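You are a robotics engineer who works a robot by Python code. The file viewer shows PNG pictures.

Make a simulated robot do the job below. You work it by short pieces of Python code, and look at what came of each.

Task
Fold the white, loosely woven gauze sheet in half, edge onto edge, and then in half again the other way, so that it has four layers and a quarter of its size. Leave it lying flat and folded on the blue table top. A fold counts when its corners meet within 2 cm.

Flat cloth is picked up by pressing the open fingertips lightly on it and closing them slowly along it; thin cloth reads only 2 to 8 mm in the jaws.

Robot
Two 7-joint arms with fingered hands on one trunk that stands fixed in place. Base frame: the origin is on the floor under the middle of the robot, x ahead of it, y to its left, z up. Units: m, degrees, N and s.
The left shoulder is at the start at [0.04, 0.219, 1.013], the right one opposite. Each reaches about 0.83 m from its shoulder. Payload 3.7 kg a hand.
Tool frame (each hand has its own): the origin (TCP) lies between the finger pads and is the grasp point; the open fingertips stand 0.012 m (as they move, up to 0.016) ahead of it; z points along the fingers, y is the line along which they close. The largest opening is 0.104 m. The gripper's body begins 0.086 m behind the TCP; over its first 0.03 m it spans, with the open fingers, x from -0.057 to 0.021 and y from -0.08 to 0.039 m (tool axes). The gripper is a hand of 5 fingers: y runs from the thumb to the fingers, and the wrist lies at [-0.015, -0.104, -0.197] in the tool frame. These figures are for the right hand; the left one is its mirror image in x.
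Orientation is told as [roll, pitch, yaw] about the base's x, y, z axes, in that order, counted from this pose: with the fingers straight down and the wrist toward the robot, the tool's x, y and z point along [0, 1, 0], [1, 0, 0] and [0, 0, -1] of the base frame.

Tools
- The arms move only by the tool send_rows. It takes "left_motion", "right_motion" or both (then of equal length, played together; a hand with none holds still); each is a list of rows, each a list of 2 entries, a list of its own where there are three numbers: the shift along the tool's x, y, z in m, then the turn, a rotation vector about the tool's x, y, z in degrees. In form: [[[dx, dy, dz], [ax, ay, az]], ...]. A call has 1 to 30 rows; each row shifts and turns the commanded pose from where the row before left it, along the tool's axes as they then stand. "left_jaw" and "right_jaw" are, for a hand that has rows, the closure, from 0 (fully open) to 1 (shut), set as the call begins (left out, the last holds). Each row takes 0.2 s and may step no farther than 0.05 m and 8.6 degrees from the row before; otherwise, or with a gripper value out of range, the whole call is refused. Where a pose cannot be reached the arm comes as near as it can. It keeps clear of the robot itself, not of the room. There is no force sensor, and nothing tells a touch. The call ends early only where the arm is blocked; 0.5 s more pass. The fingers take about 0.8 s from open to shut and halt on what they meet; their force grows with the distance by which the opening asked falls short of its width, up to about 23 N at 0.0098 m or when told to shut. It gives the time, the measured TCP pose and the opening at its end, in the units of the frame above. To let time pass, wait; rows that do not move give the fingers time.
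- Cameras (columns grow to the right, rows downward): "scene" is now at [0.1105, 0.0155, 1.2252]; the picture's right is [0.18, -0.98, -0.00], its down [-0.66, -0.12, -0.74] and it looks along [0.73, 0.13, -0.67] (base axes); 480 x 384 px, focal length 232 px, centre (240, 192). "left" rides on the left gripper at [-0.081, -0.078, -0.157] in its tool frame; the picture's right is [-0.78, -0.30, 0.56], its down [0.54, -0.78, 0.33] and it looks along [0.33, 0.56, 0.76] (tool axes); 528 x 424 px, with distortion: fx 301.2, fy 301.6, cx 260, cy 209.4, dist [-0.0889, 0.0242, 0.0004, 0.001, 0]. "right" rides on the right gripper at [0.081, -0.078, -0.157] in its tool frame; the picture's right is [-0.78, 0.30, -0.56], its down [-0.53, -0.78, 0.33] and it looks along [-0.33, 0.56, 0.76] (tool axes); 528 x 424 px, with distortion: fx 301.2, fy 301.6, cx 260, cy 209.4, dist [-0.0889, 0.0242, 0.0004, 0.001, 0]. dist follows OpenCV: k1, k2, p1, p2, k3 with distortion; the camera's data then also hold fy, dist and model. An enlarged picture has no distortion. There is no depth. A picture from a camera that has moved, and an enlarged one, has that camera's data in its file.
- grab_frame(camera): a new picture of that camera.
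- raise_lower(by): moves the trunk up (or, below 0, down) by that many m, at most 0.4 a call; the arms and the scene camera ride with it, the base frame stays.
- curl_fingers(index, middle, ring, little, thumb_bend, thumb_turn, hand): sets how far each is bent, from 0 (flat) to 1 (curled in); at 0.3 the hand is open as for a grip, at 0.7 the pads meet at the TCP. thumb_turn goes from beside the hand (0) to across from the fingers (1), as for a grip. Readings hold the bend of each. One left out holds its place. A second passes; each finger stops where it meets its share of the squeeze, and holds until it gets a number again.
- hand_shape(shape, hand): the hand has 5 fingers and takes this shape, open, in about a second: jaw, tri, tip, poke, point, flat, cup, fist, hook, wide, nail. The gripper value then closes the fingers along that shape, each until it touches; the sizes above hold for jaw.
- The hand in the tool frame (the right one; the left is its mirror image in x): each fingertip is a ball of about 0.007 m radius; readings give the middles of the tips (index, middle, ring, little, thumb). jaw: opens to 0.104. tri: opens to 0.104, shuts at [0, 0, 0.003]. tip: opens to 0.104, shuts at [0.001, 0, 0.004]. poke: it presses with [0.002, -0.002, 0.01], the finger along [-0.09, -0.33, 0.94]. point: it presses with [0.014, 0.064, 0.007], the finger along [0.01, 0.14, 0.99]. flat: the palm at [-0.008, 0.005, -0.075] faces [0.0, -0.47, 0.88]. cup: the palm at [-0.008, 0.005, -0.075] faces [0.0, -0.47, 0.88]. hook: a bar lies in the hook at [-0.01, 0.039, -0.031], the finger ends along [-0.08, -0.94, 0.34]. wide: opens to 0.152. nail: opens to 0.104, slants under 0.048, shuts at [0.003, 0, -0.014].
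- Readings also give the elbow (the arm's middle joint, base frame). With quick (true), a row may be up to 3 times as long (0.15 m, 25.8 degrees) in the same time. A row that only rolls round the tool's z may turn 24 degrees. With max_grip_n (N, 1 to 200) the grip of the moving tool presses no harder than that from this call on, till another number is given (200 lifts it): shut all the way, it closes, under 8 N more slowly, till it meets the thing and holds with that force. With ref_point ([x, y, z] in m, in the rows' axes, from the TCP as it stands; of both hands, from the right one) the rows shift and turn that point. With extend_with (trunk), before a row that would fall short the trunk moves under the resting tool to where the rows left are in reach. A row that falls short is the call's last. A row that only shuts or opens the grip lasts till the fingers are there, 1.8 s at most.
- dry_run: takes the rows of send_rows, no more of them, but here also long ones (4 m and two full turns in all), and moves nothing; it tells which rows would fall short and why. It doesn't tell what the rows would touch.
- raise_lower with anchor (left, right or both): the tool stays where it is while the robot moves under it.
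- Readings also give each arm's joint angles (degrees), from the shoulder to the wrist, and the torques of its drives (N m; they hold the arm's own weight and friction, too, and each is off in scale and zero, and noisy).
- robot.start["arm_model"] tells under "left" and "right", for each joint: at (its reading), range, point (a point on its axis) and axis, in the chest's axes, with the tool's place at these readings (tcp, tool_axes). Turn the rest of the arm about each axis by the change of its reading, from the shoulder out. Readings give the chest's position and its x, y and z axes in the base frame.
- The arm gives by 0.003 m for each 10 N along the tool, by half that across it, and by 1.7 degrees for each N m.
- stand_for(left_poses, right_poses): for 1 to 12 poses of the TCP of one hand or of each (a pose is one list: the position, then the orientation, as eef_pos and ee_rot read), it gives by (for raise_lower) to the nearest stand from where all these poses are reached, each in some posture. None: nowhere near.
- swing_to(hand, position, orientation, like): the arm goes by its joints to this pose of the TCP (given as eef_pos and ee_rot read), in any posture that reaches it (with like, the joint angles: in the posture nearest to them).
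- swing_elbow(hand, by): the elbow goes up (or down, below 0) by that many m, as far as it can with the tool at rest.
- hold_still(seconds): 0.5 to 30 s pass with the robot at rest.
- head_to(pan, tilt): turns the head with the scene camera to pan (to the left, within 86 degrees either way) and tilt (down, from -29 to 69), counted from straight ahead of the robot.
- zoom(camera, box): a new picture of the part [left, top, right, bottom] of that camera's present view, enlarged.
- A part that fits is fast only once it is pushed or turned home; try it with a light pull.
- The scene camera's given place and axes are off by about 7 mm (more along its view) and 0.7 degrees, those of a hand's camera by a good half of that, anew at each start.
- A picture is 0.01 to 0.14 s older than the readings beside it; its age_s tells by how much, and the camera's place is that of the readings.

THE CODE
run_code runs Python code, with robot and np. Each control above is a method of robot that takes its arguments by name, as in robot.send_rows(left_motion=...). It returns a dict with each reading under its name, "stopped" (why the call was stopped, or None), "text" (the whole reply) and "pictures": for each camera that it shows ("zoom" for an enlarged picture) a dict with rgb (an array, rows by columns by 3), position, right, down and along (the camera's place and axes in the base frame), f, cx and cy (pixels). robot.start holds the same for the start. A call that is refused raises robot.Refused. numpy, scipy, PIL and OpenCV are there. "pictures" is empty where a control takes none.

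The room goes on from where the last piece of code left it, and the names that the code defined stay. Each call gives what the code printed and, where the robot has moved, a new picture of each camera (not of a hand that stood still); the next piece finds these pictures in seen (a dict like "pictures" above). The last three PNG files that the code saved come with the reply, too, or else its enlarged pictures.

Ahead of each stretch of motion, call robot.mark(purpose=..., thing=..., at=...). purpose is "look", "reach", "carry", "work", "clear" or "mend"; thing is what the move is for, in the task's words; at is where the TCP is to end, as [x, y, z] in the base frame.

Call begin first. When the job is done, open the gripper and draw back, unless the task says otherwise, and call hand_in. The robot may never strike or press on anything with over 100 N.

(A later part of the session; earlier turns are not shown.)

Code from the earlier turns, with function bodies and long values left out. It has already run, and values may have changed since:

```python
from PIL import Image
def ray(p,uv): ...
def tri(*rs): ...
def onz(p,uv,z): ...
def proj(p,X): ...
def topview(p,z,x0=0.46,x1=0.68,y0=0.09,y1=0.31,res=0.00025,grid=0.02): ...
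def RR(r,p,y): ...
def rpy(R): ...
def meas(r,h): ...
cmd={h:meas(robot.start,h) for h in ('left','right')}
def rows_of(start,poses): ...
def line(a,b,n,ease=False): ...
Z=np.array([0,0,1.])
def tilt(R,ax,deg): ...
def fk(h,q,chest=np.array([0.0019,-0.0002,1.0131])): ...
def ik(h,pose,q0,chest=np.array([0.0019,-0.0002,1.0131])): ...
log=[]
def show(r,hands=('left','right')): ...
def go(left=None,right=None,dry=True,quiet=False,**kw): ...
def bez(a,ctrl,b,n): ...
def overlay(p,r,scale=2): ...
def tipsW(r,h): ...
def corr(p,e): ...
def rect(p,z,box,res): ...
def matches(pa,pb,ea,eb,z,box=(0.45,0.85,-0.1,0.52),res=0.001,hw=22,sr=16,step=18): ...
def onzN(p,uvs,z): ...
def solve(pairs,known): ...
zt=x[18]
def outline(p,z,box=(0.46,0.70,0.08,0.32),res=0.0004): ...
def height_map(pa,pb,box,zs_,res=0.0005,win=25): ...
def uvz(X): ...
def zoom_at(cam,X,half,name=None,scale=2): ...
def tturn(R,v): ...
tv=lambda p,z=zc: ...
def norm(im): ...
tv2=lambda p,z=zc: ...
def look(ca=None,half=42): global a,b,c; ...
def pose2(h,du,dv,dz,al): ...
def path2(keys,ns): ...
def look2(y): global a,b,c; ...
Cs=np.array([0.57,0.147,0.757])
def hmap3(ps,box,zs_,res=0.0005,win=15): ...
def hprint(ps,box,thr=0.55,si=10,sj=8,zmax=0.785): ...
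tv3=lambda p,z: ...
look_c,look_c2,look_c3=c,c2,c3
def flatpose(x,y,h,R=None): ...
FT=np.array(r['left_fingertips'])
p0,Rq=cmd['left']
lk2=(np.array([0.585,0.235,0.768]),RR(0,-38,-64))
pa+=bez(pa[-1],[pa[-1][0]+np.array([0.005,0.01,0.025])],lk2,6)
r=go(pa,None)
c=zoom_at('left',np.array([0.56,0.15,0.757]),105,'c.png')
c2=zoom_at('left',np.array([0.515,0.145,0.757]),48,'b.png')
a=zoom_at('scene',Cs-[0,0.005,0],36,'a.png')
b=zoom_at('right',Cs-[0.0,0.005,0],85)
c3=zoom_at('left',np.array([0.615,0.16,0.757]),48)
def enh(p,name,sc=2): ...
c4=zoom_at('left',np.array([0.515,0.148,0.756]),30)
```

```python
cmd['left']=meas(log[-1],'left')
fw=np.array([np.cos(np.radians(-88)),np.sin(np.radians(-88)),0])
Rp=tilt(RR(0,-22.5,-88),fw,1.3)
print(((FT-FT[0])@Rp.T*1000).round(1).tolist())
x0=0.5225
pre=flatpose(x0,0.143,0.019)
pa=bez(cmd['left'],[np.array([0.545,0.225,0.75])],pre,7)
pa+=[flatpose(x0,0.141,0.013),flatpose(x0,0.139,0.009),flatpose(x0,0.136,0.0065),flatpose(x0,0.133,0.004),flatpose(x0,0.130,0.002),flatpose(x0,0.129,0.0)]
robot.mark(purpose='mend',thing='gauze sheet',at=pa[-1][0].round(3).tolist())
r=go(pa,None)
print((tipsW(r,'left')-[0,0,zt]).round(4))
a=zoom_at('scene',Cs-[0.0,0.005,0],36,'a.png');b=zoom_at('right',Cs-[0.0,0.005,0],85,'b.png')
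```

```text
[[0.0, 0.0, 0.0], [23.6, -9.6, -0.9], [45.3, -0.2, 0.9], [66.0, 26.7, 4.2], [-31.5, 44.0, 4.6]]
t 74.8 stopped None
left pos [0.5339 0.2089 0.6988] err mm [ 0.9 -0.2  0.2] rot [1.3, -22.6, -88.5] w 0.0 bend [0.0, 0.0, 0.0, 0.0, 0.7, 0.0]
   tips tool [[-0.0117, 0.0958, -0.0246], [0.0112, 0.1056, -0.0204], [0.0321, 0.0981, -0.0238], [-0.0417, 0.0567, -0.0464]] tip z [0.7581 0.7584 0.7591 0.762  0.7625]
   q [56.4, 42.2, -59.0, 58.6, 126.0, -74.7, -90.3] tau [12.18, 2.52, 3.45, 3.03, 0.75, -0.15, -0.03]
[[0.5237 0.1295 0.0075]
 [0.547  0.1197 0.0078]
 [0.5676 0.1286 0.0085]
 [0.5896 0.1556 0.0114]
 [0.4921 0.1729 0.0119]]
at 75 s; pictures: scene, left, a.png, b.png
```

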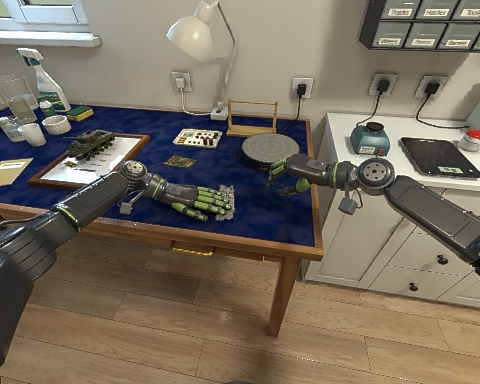

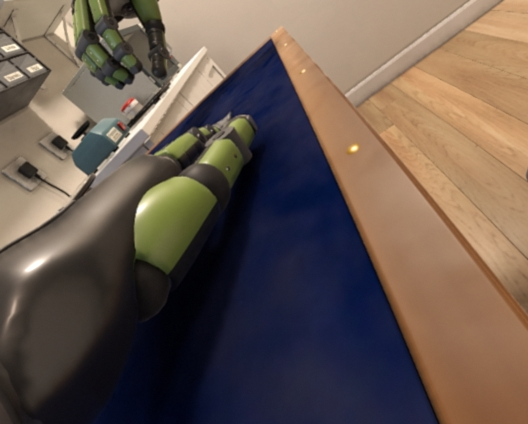

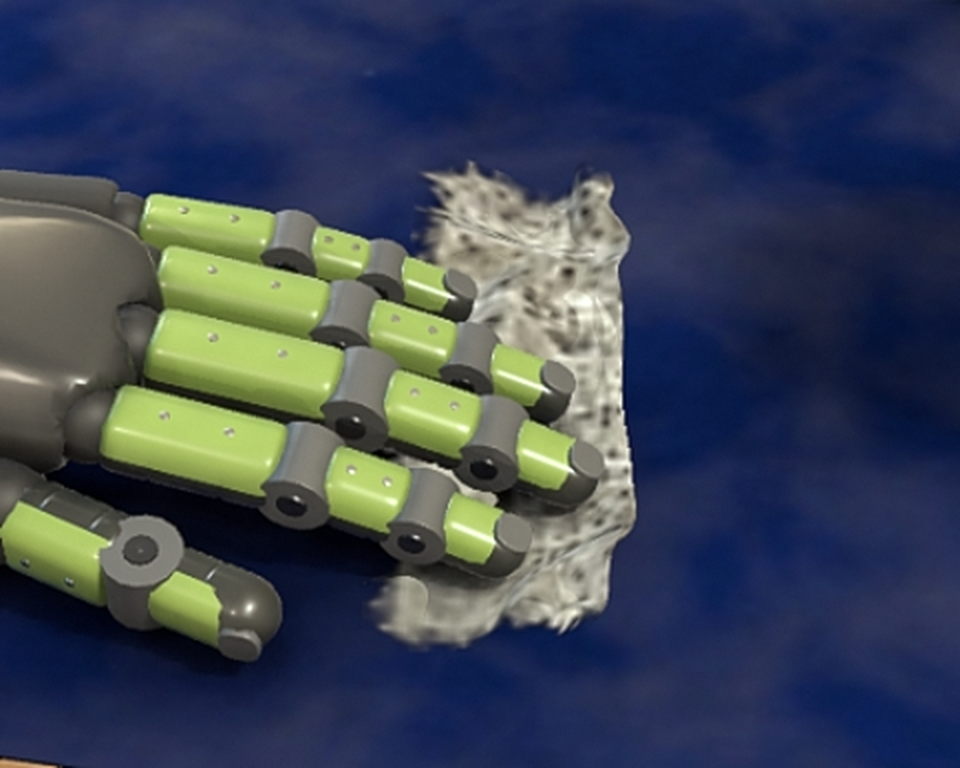

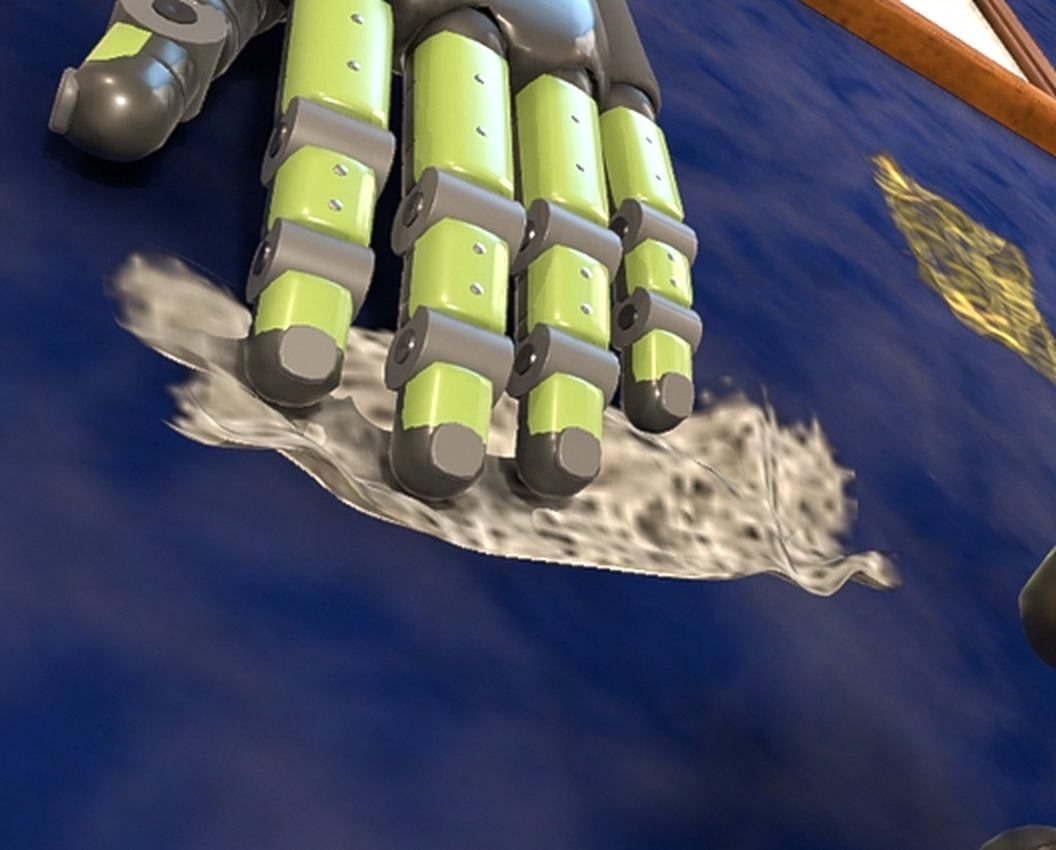

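```python
pa=[flatpose(x0,0.128,-0.0015),flatpose(x0,0.125,-0.0025),flatpose(x0,0.122,-0.0025)]
robot.mark(purpose='mend',thing='gauze sheet',at=pa[-1][0].round(3).tolist())
r=go(pa,None)
print((tipsW(r,'left')-[0,0,zt]).round(4))
a0=zoom_at('scene',Cs-[0.0,0.005,0],36,'d.png')
p0,Rq=cmd['left']
lk3=(np.array([0.578,0.215,0.757]),RR(0,-36,-70))
pa=[(p0+np.array([0,0,0.007]),Rq),(p0+np.array([0,0.001,0.016]),Rq)]
pa+=bez(pa[-1],[pa[-1][0]+np.array([0.005,0.003,0.02])],lk3,5)
robot.mark(purpose='clear',thing='gauze sheet',at=lk3[0].round(3).tolist())
r=go(pa,None)
c=zoom_at('left',np.array([0.555,0.145,0.757]),105,'c.png');c2=zoom_at('left',np.array([0.51,0.14,0.757]),48);enh(c2,'b.png');a=zoom_at('scene',Cs-[0,0.005,0],36,'a.png')
b=zoom_at('right',Cs-[0.0,0.005,0],85)
```

```text
t 76.0 stopped None
left pos [0.532  0.2023 0.6973] err mm [-1.   0.2  1.2] rot [1.2, -23.0, -88.5] w 0.0 bend [0.0, 0.0, 0.0, 0.0, 0.7, 0.0]
   tips tool [[-0.0122, 0.0966, -0.0247], [0.0108, 0.1068, -0.0208], [0.0334, 0.0986, -0.0242], [-0.0417, 0.0567, -0.0464]] tip z [0.7575 0.7584 0.7587 0.7608 0.7614]
   q [55.9, 41.7, -58.8, 59.1, 126.0, -73.9, -90.1] tau [11.13, 2.53, 2.74, 3.59, 0.3, -0.12, -0.02]
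[[0.5214 0.1226 0.0069]
 [0.5447 0.1125 0.0078]
 [0.567  0.1222 0.0081]
 [0.5877 0.1494 0.0102]
 [0.4903 0.1668 0.0107]]
t 79.1 stopped None
left pos [0.5795 0.2157 0.7578] err mm [1.5 0.7 0.8] rot [-0.4, -35.8, -69.5] w 0.0959 bend [0.01, 0.0, 0.0, 0.0, 0.7, 0.0]
   tips tool [[-0.0111, 0.0961, -0.0244], [0.0112, 0.106, -0.0201], [0.0322, 0.0977, -0.0238], [-0.0417, 0.0567, -0.0464]] tip z [0.8339 0.836  0.8341 0.8305 0.8288]
   q [52.8, 46.2, -51.6, 63.4, 135.5, -60.9, -83.4] tau [11.83, 3.7, 3.67, 4.48, 0.68, 0.07, 0.0]
at 79 s; pictures: scene, left, c.png, b.png, a.png
```

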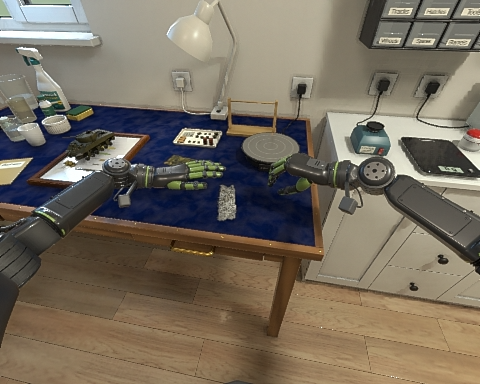

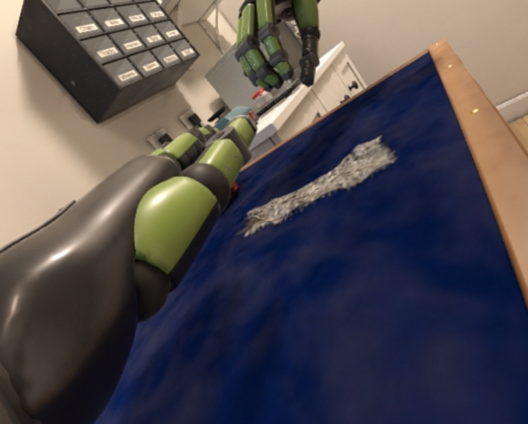

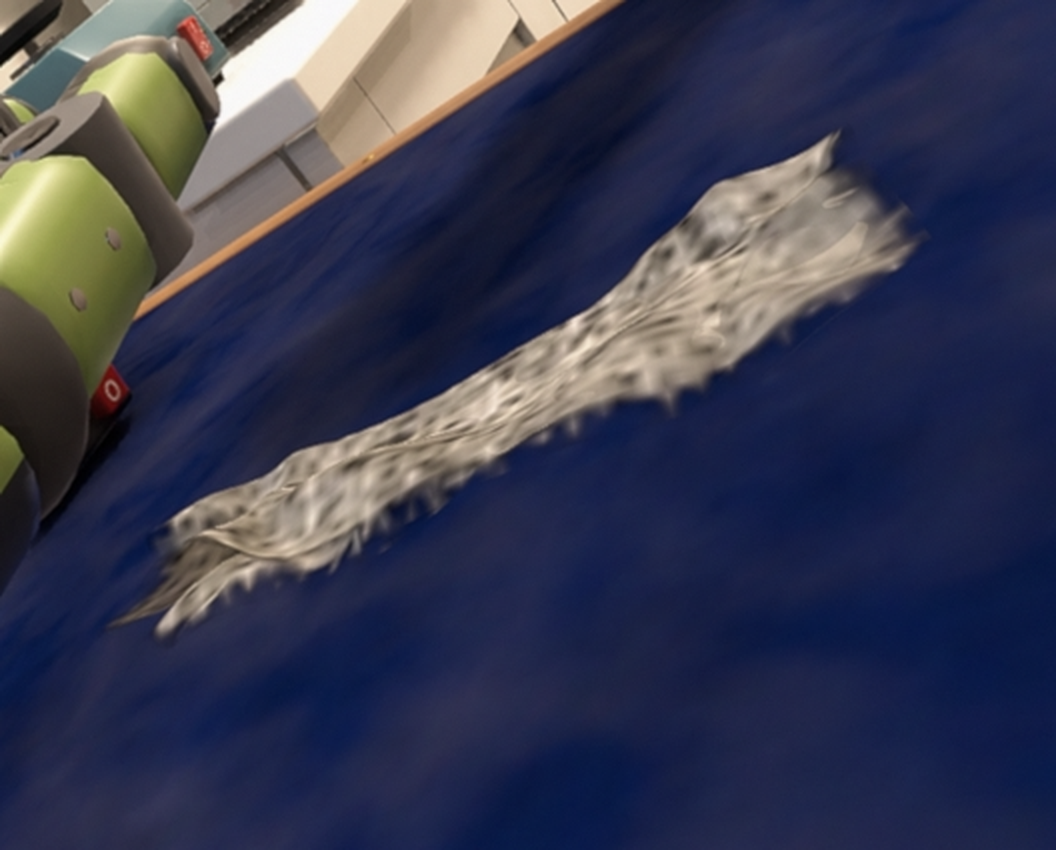

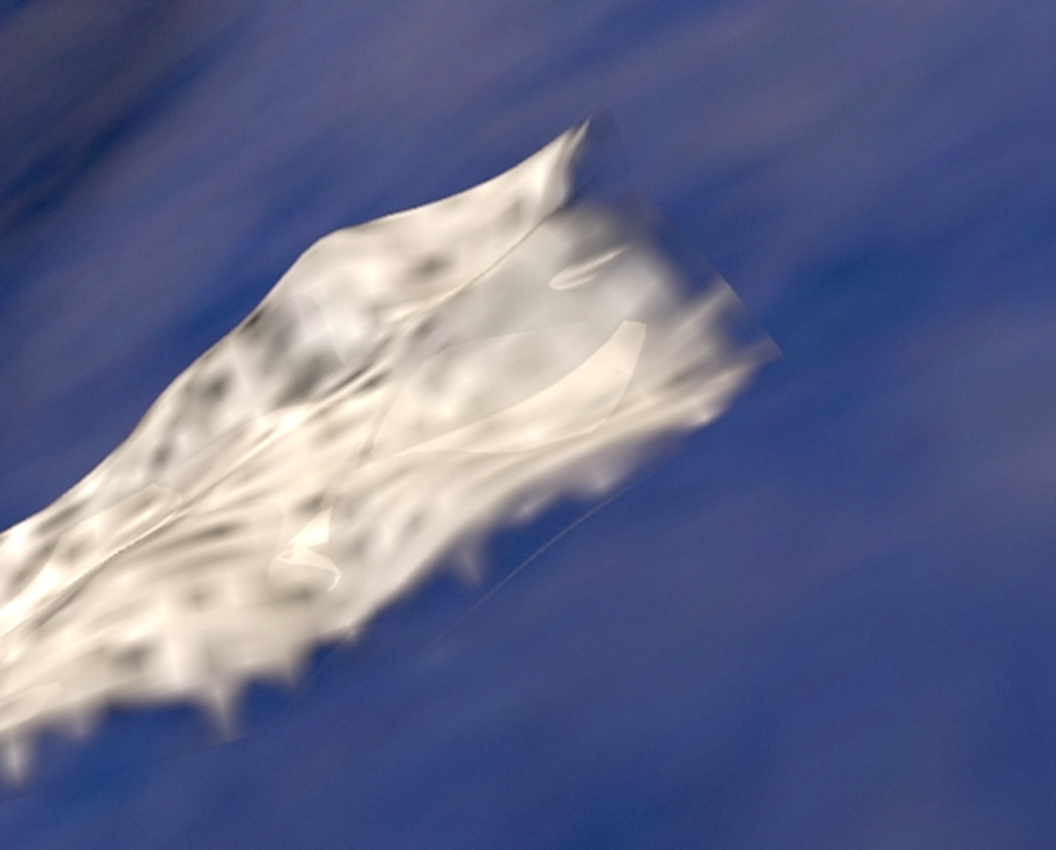

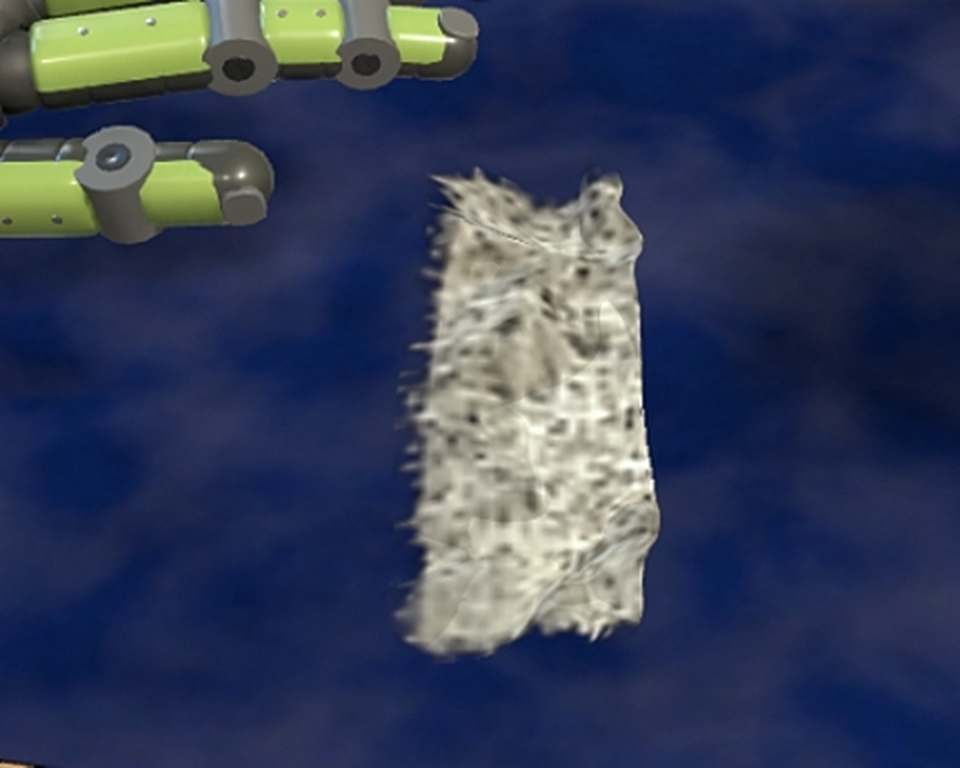

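```python
hprint([a,b,c],(0.485,0.645,0.095,0.175),thr=0.5,si=14,zmax=0.775)
hprint([a,b],(0.485,0.645,0.095,0.175),thr=0.7,si=14,zmax=0.775)
for nm,p,uv in (('near low',c2,(643,322)),('near low b',c2,(615,415)),('near top',c2,(780,355)),('far low',c,(160,638)),('far top',c,(110,625))):
    print(nm,*[onz(p,np.array(uv)/2,zt+h) for h in (0.001,0.004,0.007,0.012)])
Image.fromarray(np.hstack([topview(p,zt+0.005,x0=0.475,x1=0.655,y0=0.08,y1=0.19,res=0.0002) for p in (a,c,b)])).save('top.png')
a2=zoom_at('scene',np.array([0.51,0.125,0.754]),18);enh(a2,'a.png');b2=zoom_at('right',np.array([0.515,0.125,0.754]),40);enh(b2,'b.png')
```

```text
173  169  165  161  157  153  149  145  141  137  133  129  125  121  117  113  109  105  101   97
  643    .    .   13   12    .   14   17   16    .    .   12   11   11   11   15    .    0    0   -0    7
  636    .    .   14   14    .    .    .    8   17   12   12   12   11   11   11    .    .    .    0   -0
  629    .    .    .    .    .    .    7    7    .    .   -1    .   11   11   11   10    .    .    .    1
  622    .    .    .    .    .    .    7   22    .    .    .    .    .    .    7    7    8    .   11    1
  615    .    .   23    .    .    .    .    .    .    .    .    .    .    .   23    8    8    .   -1   -1
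  608    .    .    .    .    .    .    .    .    .    .    .    1    .    7    8    8    8    .   -1   -1
  601    1    .    .    .    .    .    .   11   11   11    .    .    7    5    5    5    5    5    1    .
  594    0    .    .    .   10    9    9    .   11   11    .    .    .    .    4    4    4    4    4   -0
  587    1    .    .    .    .    .    .   11   11   11    .    .    4    4    4    3    3    3    3   -2
  580    2    .    .    .    9    9   10   11   11   11    .    .    .    3    3    3    3    3    3    2
  573   -1    .    .    9    9   10   10    .    .    8    .    .    3    3    3    .    3    3    3    3
  566    .    .   12    .    .   10   10    8    .    6    .    3    2    2    3    3    3    3    3    3
  559   -1   -1    8    8    9    9    9    .    7    .    .    .    .    3    2    2    2    2    2    2
  552   18    .    .    8    8    8    8    8    .    .    .    .    4    2    2    2    2    2    2    2
  545   22   22   -1    6    7    7    7    7    7    7    6    .    5    .    .    .    .    .    .    4
  538   -0   -0    .    .    5    5    .    .    7    7    7    .    5    .    .    .    .    .    .    5
  531   -0   -0    0   -1    4    .    .    3    .    .    .    5    .    4    4    4    .    .    .    .
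  524   -0   -0    .    .    .    2    2    2    2    3    3    3    3    3    4    .    .    .    .    9
  517   -0   -0   -0   -0    .    3    3    .    .    3    3    .    3    3    .    .    .    .    7    7
  510   -0   -0   -0    .    .    4    4    4    4    4    .    2    .    6    .    3    3    1    3    7
  503   -0   -0   -0    0    .    4    4    4    4    3    2    2    2    5    6    6    4    1    1   11
  496   -0   -0   -0   -0   -0    .    3    3    2    2    2    2    3    3    5    .   -0   -0   -0   -0
  489   -0   -0   -0   -0   -0   -0   -0   -0   -0    6    4    4    .    .    .   17   -0   10    .    .
       173  169  165  161  157  153  149  145  141  137  133  129  125  121  117  113  109  105  101   97
  643    .    2    4   11   11   13   14   15   16   17    .   13   11   11    .    1    1    1   -1   -1
  636    .   15   15   12   11    9    7    5    .    .   13   13   11   11   10    .    .   -0    0    0
  629    .   16   16   13    .   10    7    5    5    .    .    .   12   10   10    8    .    0    0   -0
  622    .   16   16    .    .    .    8    7    .    .    .    .    .    .    8    8    8    0    0    0
  615    .    .    .    .    .    .    .    .    .    .    .    .    .    .    9    8    8    0    0    0
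  608    .    .    .    .    .   17    .   12   11   11    9    9    8    8    8    8    8    .    0    1
  601    3    .    .    .    .    .    .    .   11   11   10    6    5    6    6    6    5    5    0    0
  594    0    .   11   11   10    9   10    .    .   11   10    .    5    4    5    4    4    4    5    1
  587    .    .    9    9    9    9    .    .   12   12    .    6    5    4    4    3    3    3    3   -0
  580    .    .    9    9    9    9   10   11   11   11    .    5    4    3    3    3    3    3    3    1
  573    .    .    .    9   10   10   10   10    9    7    5    4    3    3    3    .    .    2    2    2
  566    .    .   17    .   10   10   10    9    7    7    5    4    3    3    3    4    3    2    2    2
  559    .    .    9    9    9    9    9    8    7    7    5    5    .    3    3    3    3    2    2    2
  552   20    .    .    8    8    8    8    8    8    7    .    .    4    3    3    3    3    3    3    3
  545    6    .    .    7    7    8    8    8    8    7    7    7    5    .    3    3    .    .    .    4
  538    1    .    .    .    6    6    6    .    7    7    7    6    6    5    4    .    .    .    .    4
  531    0    0    .    .    5    5    .    .    .    .    6    5    4    4    4    4    .    .    .    5
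  524    0    0    .    .    .    2    2    2    2    .    4    4    4    4    4    .    .    .    .    8
  517    0    0    0    0    .    .    4    4    .    4    4    3    3    4    .    .    .    .    .    7
  510    0    0    0    .    .    .    4    5    5    4    3    3    .    5    .    2    2    2    2    .
  503   -0    0    0    1    .    4    4    4    4    3    3    3    3    .    5    2    1    1    1    0
  496   -0   -0    0    0    0    .    .    4    3    3    2    2    3    3    .    .    1   18   18    .
  489   -0    0   -0   -0    0    0   -0    0    1    4    .    .    7    7    .    .   17   18   18   19
near low [0.5062 0.1187 0.7516] [0.5044 0.1259 0.7546] [0.5025 0.133  0.7576] [0.4995 0.1449 0.7626]
near low b [0.5076 0.1304 0.7516] [0.5057 0.1371 0.7546] [0.5038 0.1438 0.7576] [0.5006 0.1551 0.7626]
near top [0.4971 0.1327 0.7516] [0.4955 0.1394 0.7546] [0.494  0.146  0.7576] [0.4915 0.1571 0.7626]
far low [0.637  0.1496 0.7516] [0.6306 0.1557 0.7546] [0.6243 0.1617 0.7576] [0.6136 0.1718 0.7626]
far top [0.6602 0.1354 0.7516] [0.653  0.142  0.7546] [0.6458 0.1485 0.7576] [0.6338 0.1594 0.7626]
at 79 s; pictures: top.png, a.png, b.png
```

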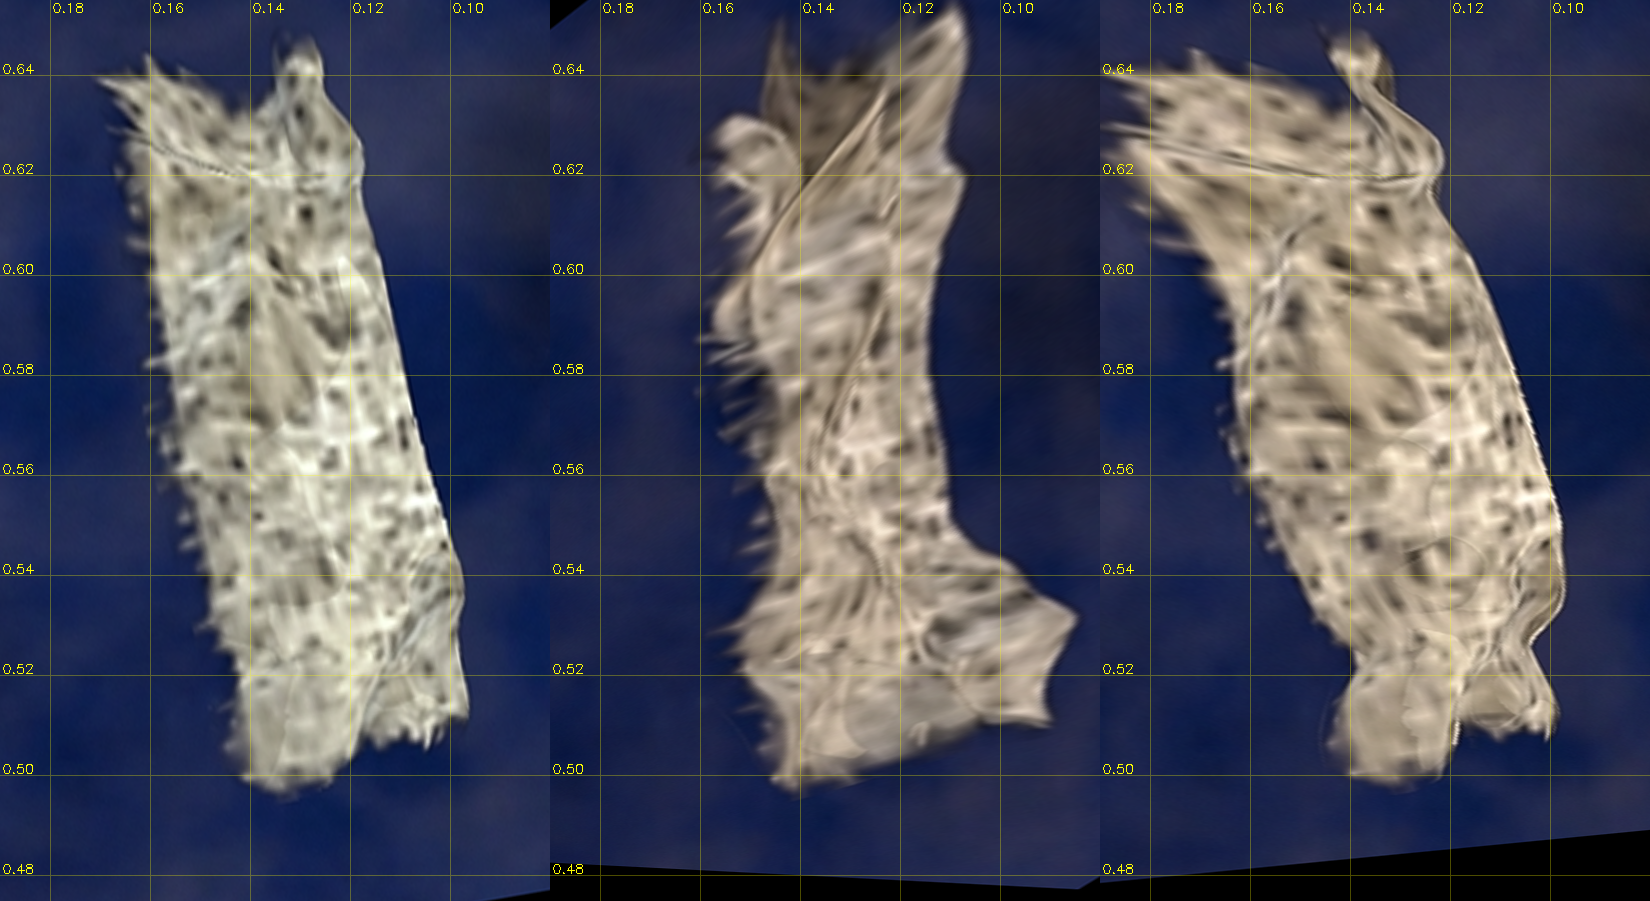

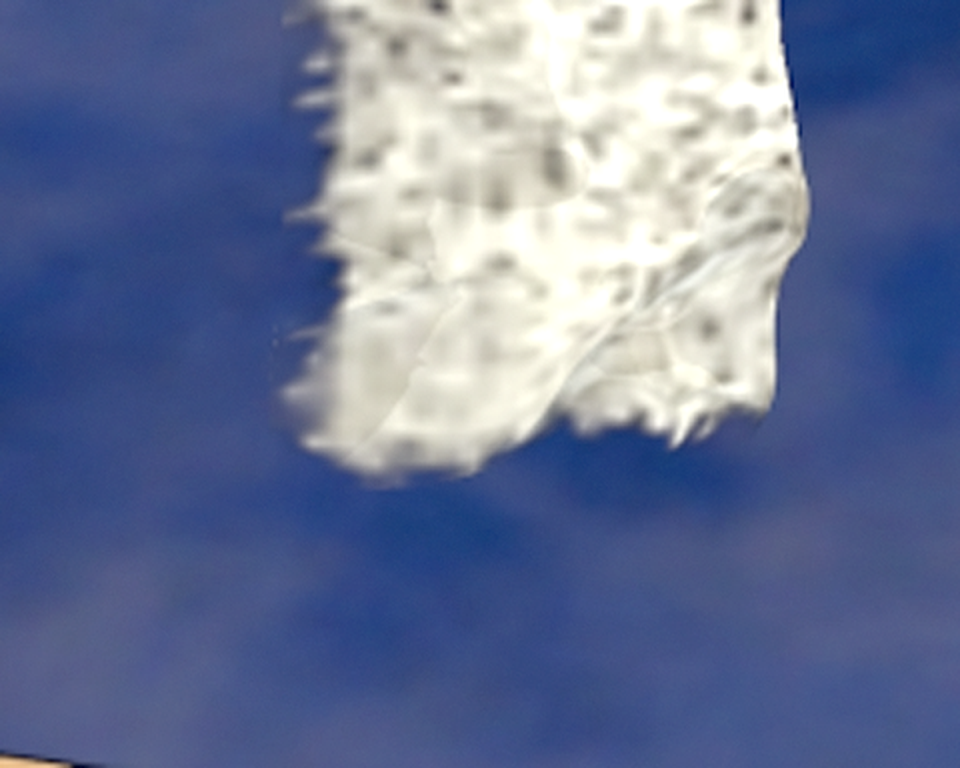

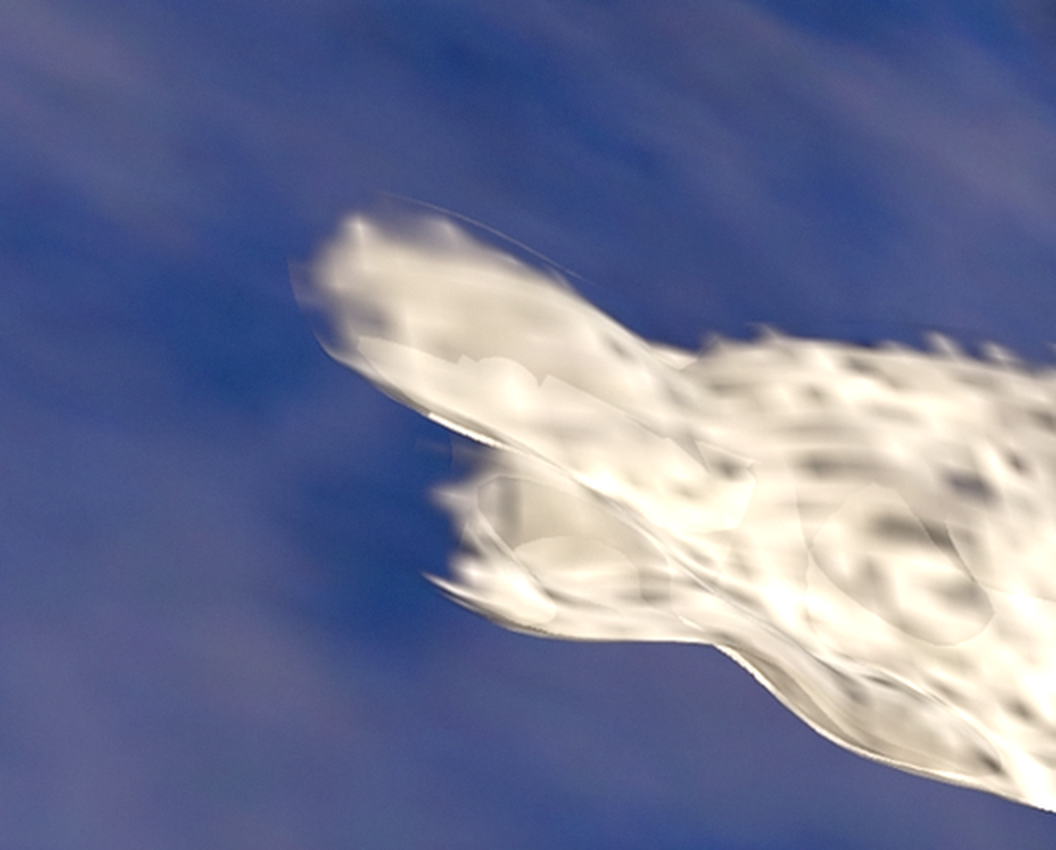

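```python
cmd['left']=meas(log[-1],'left')
C2=np.array([0.5696,0.1247,zt]);t2=np.radians(11);U2=np.array([np.cos(t2),np.sin(t2),0]);V2=np.cross(Z,U2)
R2=tturn(RR(0,0,11),[-1,0,0])
hv=(C2+0.062*Z+0.004*V2,R2)
pa=bez(cmd['left'],[np.array([0.572,0.19,0.815])],hv,14)
g=(C2+0.012*Z,R2)
up=(C2+0.09*Z+0.05*U2,RR(0,-45,11));dn=(C2+0.018*Z-0.04*U2,RR(0,-42,11))
test=pa+[g,(g[0]+0.05*Z,R2)]+line((g[0]+0.05*Z,R2),up,6)+line(up,dn,4)
print(robot.dry_run(left_motion=rows_of(cmd['left'],test))['text'])
q=np.array(log[-1]['left_joint angles'])
for po in test[2::3]+[test[-1]]:
    q,e=ik('left',po,q);p,R,pts,axs=fk('left',q);print(q.round(0),round(e,1),'wrist',pts[5],'elbow',pts[3].round(2),'cam',(po[0]+po[1]@[-0.081,-0.078,-0.157]).round(3),'tip',(po[0]+po[1]@FT[1]).round(3))
```

```text
every row is in reach
left fingertips at the last pose, as now bent (base frame): [[0.586, 0.115, 0.849], [0.591, 0.139, 0.853], [0.579, 0.158, 0.85], [0.55, 0.176, 0.844], [0.547, 0.078, 0.839]]
[ 55.  54. -59.  81. 126. -41. -59.] 0.0 wrist [0.4896 0.3753 0.8926] elbow [0.21 0.47 0.91] cam [0.433 0.285 0.878] tip [0.636 0.147 0.845]
[ 56.  55. -58.  97.  78. -37.   0.] 0.0 wrist [0.456  0.314  0.9374] elbow [0.21 0.47 0.92] cam [0.429 0.211 0.921] tip [0.658 0.148 0.85 ]
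[ 60.  47. -57. 105.  48. -62.  40.] 0.0 wrist [0.4421 0.2345 0.9765] elbow [0.24 0.44 0.91] cam [0.449 0.13  0.952] tip [0.671 0.154 0.847]
[ 66.  36. -61. 102.  39. -85.  58.] 0.0 wrist [0.4499 0.1592 1.0005] elbow [0.29 0.39 0.92] cam [0.483 0.063 0.967] tip [0.673 0.158 0.839]
[ 64.  29. -65.  97.  33. -89.  67.] 0.0 wrist [0.4609 0.1188 0.958 ] elbow [0.3  0.36 0.9 ] cam [0.506 0.03  0.918] tip [0.671 0.156 0.783]
[ 67.  31. -66. 104.  22. -90.  70.] 0.0 wrist [0.4321 0.1132 0.9836] elbow [0.3  0.37 0.91] cam [0.486 0.026 0.952] tip [0.678 0.157 0.869]
[ 63.  33. -73. 107.  -4. -83.  79.] 0.0 wrist [0.4082 0.1086 0.9282] elbow [0.29 0.37 0.89] cam [0.471 0.023 0.913] tip [0.679 0.157 0.915]
[ 57.  34. -78. 113. -18. -87.  86.] 0.0 wrist [0.364  0.1    0.8758] elbow [0.27 0.38 0.87] cam [0.428 0.015 0.865] tip [0.635 0.149 0.891]
[ 51.  34. -81. 117. -23. -92.  88.] 0.0 wrist [0.3217 0.0918 0.8453] elbow [0.26 0.38 0.84] cam [0.386 0.006 0.833] tip [0.593 0.141 0.853]
at 79 s; pictures: scene
```

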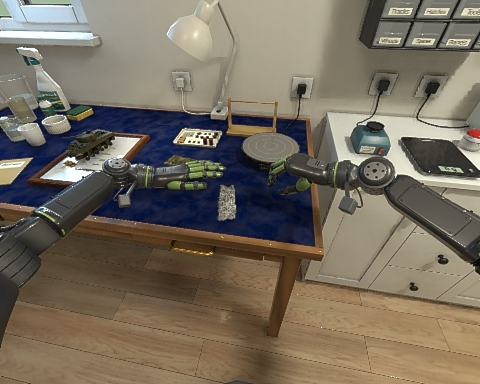

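```python
robot.mark(purpose='reach',thing='gauze sheet',at=(C2+0.012*Z).round(3).tolist())
r=go(pa,None,dry=False)
r=robot.hand_shape(shape='jaw',hand='left');log.append(r)
dlt=meas(r,'left')[0]-cmd['left'][0];print(dlt)
g1=(C2+0.026*Z-dlt*np.array([1,1,0]),R2)
r=go(line(cmd['left'],g1,5,ease=True),None,left_jaw=0.59,max_grip_n=200)
def uv2(X): 
    X=np.atleast_2d(X)-C2;return (np.stack([X@U2,X@V2,X[:,2]],1)*1000).round(1)
print(uv2(tipsW(r,'left')).tolist())
def look3(ca,sh=36,bh=85,ch=120):
    global a,b,c
    a=zoom_at('scene',ca,sh,'a.png');b=zoom_at('right',ca,bh,'b.png');c=zoom_at('left',ca,ch,'c.png')
look3(C2+0.01*Z)
```

```text
t 82.5 stopped None
left pos [0.5677 0.1276 0.8106] err mm [-1.1 -1.  -2. ] rot [0.0, -1.1, 10.7] w 0.0959 bend [0.01, 0.0, 0.0, 0.0, 0.7, 0.0]
   tips tool [[-0.0111, 0.0961, -0.0244], [0.0112, 0.106, -0.0201], [0.0322, 0.0977, -0.0238], [-0.0417, 0.0567, -0.0464]] tip z [0.8368 0.8327 0.8363 0.8481 0.8581]
   q [84.2, 33.6, -83.2, 98.7, 48.8, -84.3, 75.7] tau [13.0, -0.46, 4.04, 1.21, -0.85, 0.16, -0.05]
[-0.0011 -0.0009 -0.0025]
t 84.9 stopped None
left pos [0.5696 0.125  0.7755] err mm [-1.1 -0.6 -1.1] rot [0.0, -1.1, 10.7] w 0.0408 bend [0.54, 0.54, 0.54, 0.54, 0.55, 1.0]
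   tips tool [[-0.0053, 0.0267, 0.0039], [0.0113, 0.0287, 0.0044], [0.0273, 0.0299, -0.0001], [-0.0002, -0.0279, 0.0029]] tip z [0.7721 0.7717 0.7762 0.7878 0.7721]
   q [81.3, 33.0, -85.9, 97.8, 45.5, -81.1, 77.9] tau [13.03, -1.12, 4.15, 1.54, -0.66, 0.04, -0.03]
[[26.8, -5.1, 21.5], [28.9, 11.4, 21.0], [30.1, 27.4, 25.6], [31.3, 42.7, 37.2], [-27.8, 0.2, 21.4]]
at 85 s; pictures: scene, left, a.png, b.png, c.png
```

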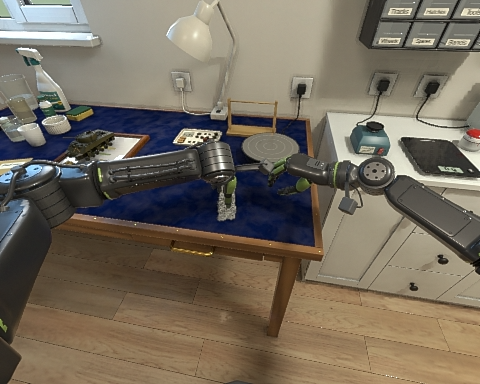

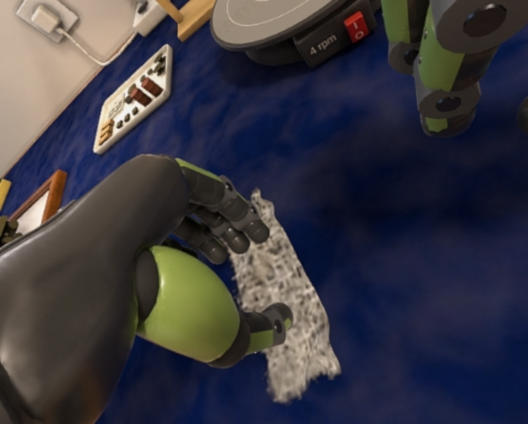

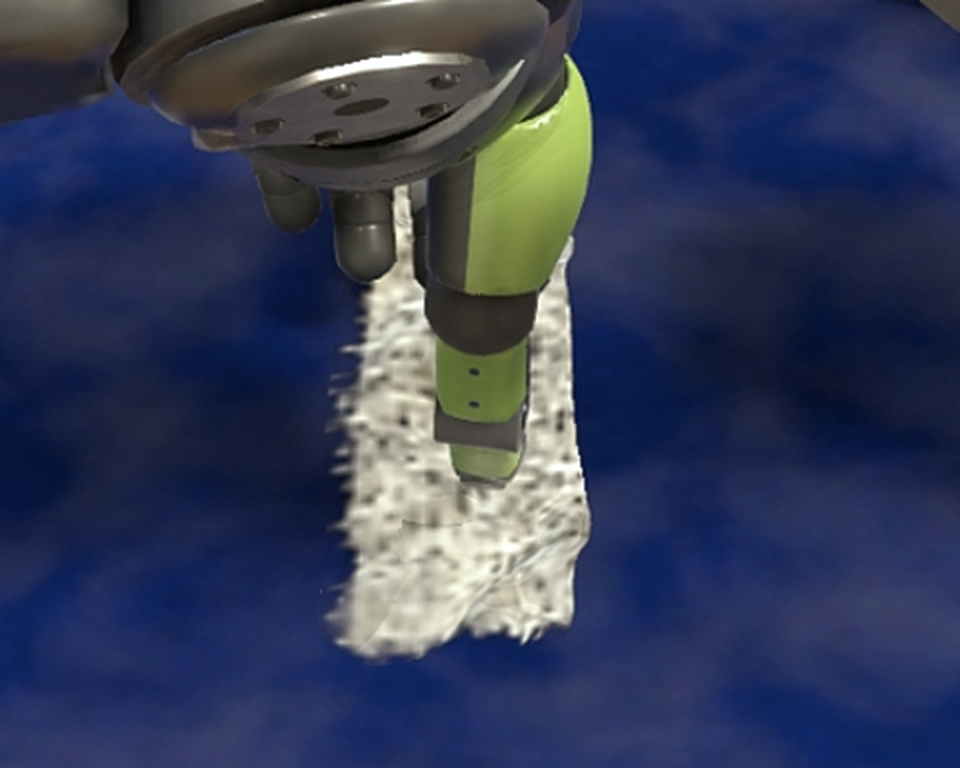

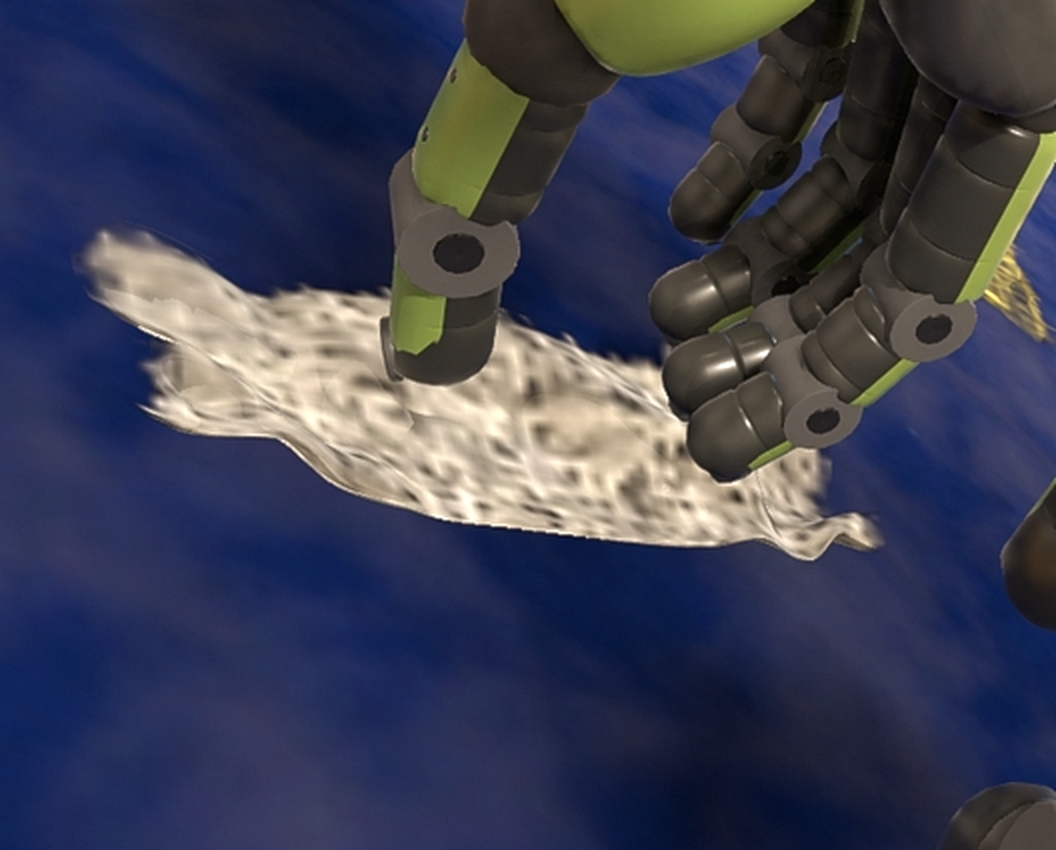

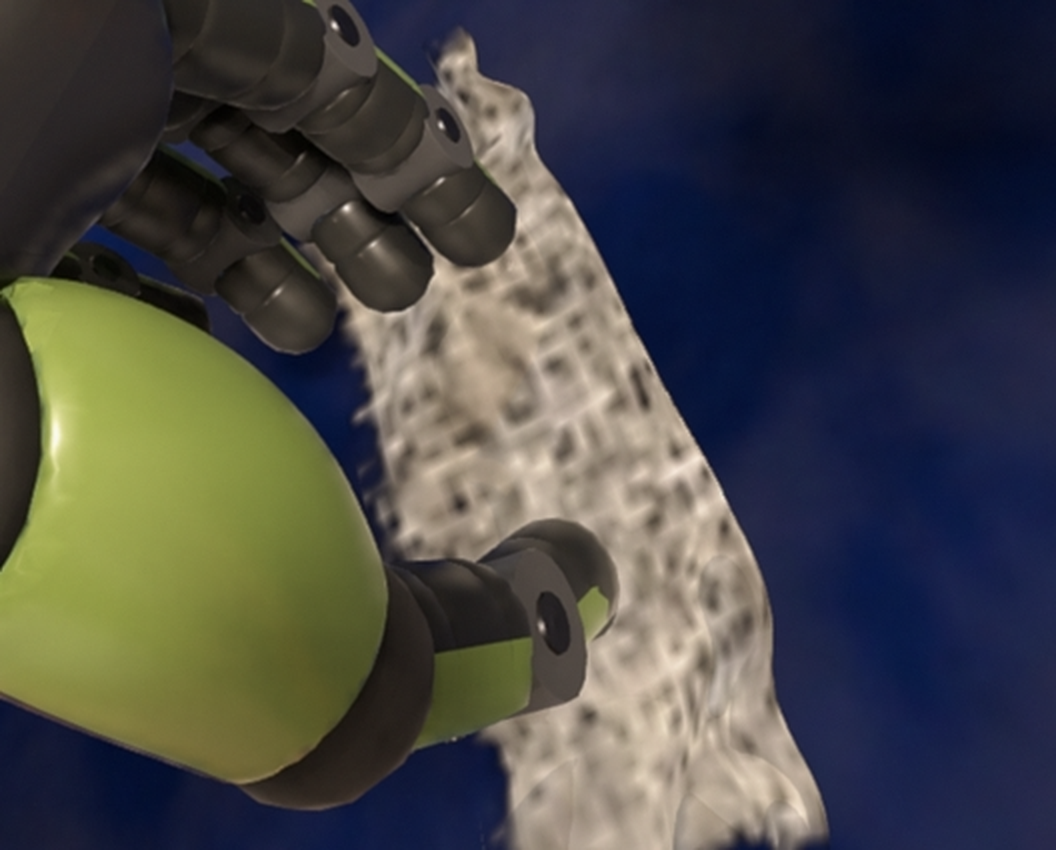

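```python
p0,Rq=cmd['left']
pa=[(p0+0.001*V2-0.006*Z,Rq),(p0+0.0015*V2-0.011*Z,Rq),(p0+0.0015*V2-0.0138*Z,Rq),(p0+0.0015*V2-0.0155*Z,Rq)]
robot.mark(purpose='work',thing='gauze sheet',at=pa[-1][0].round(3).tolist())
r=go(pa,None)
print(uv2(tipsW(r,'left')).tolist())
r=go([cmd['left']]*3,None,left_jaw=0.74,max_grip_n=7,dry=False)
print(uv2(tipsW(r,'left')).tolist())
look3(C2+0.01*Z)
```

```text
t 86.0 stopped None
left pos [0.5699 0.1248 0.7631] err mm [-0.6 -2.3  2. ] rot [-0.1, -1.1, 10.6] w 0.043 bend [0.54, 0.54, 0.54, 0.54, 0.54, 1.0]
   tips tool [[-0.0057, 0.0279, 0.0035], [0.0113, 0.0287, 0.0044], [0.0273, 0.0299, -0.0001], [-0.0006, -0.0293, 0.0028]] tip z [0.7601 0.7592 0.7637 0.7753 0.7597]
   q [79.9, 33.1, -86.2, 97.3, 44.2, -79.9, 78.2] tau [11.1, -0.78, 3.19, 0.44, -0.43, 0.07, -0.05]
[[28.2, -5.9, 9.5], [29.2, 11.1, 8.6], [30.4, 27.1, 13.1], [31.7, 42.4, 24.7], [-28.9, -0.4, 9.1]]
t 87.2 stopped None
left pos [0.5697 0.1243 0.7626] err mm [-0.8 -2.8  1.5] rot [-0.2, -0.9, 10.5] w 0.0297 bend [0.62, 0.61, 0.63, 0.63, 0.57, 1.0]
   tips tool [[-0.0058, 0.019, 0.0032], [0.0115, 0.0189, 0.004], [0.0271, 0.0157, -0.0005], [-0.0002, -0.0229, 0.0024]] tip z [0.7597 0.7589 0.7633 0.7743 0.7598]
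   q [79.9, 33.0, -86.2, 97.2, 44.5, -79.9, 78.0] tau [11.57, -0.47, 2.98, 0.49, -0.82, 0.1, 0.01]
[[19.0, -6.4, 9.1], [19.1, 10.9, 8.2], [15.9, 26.6, 12.6], [18.4, 42.5, 23.7], [-22.8, -0.4, 9.2]]
at 88 s; pictures: scene, left, a.png, b.png, c.png
```

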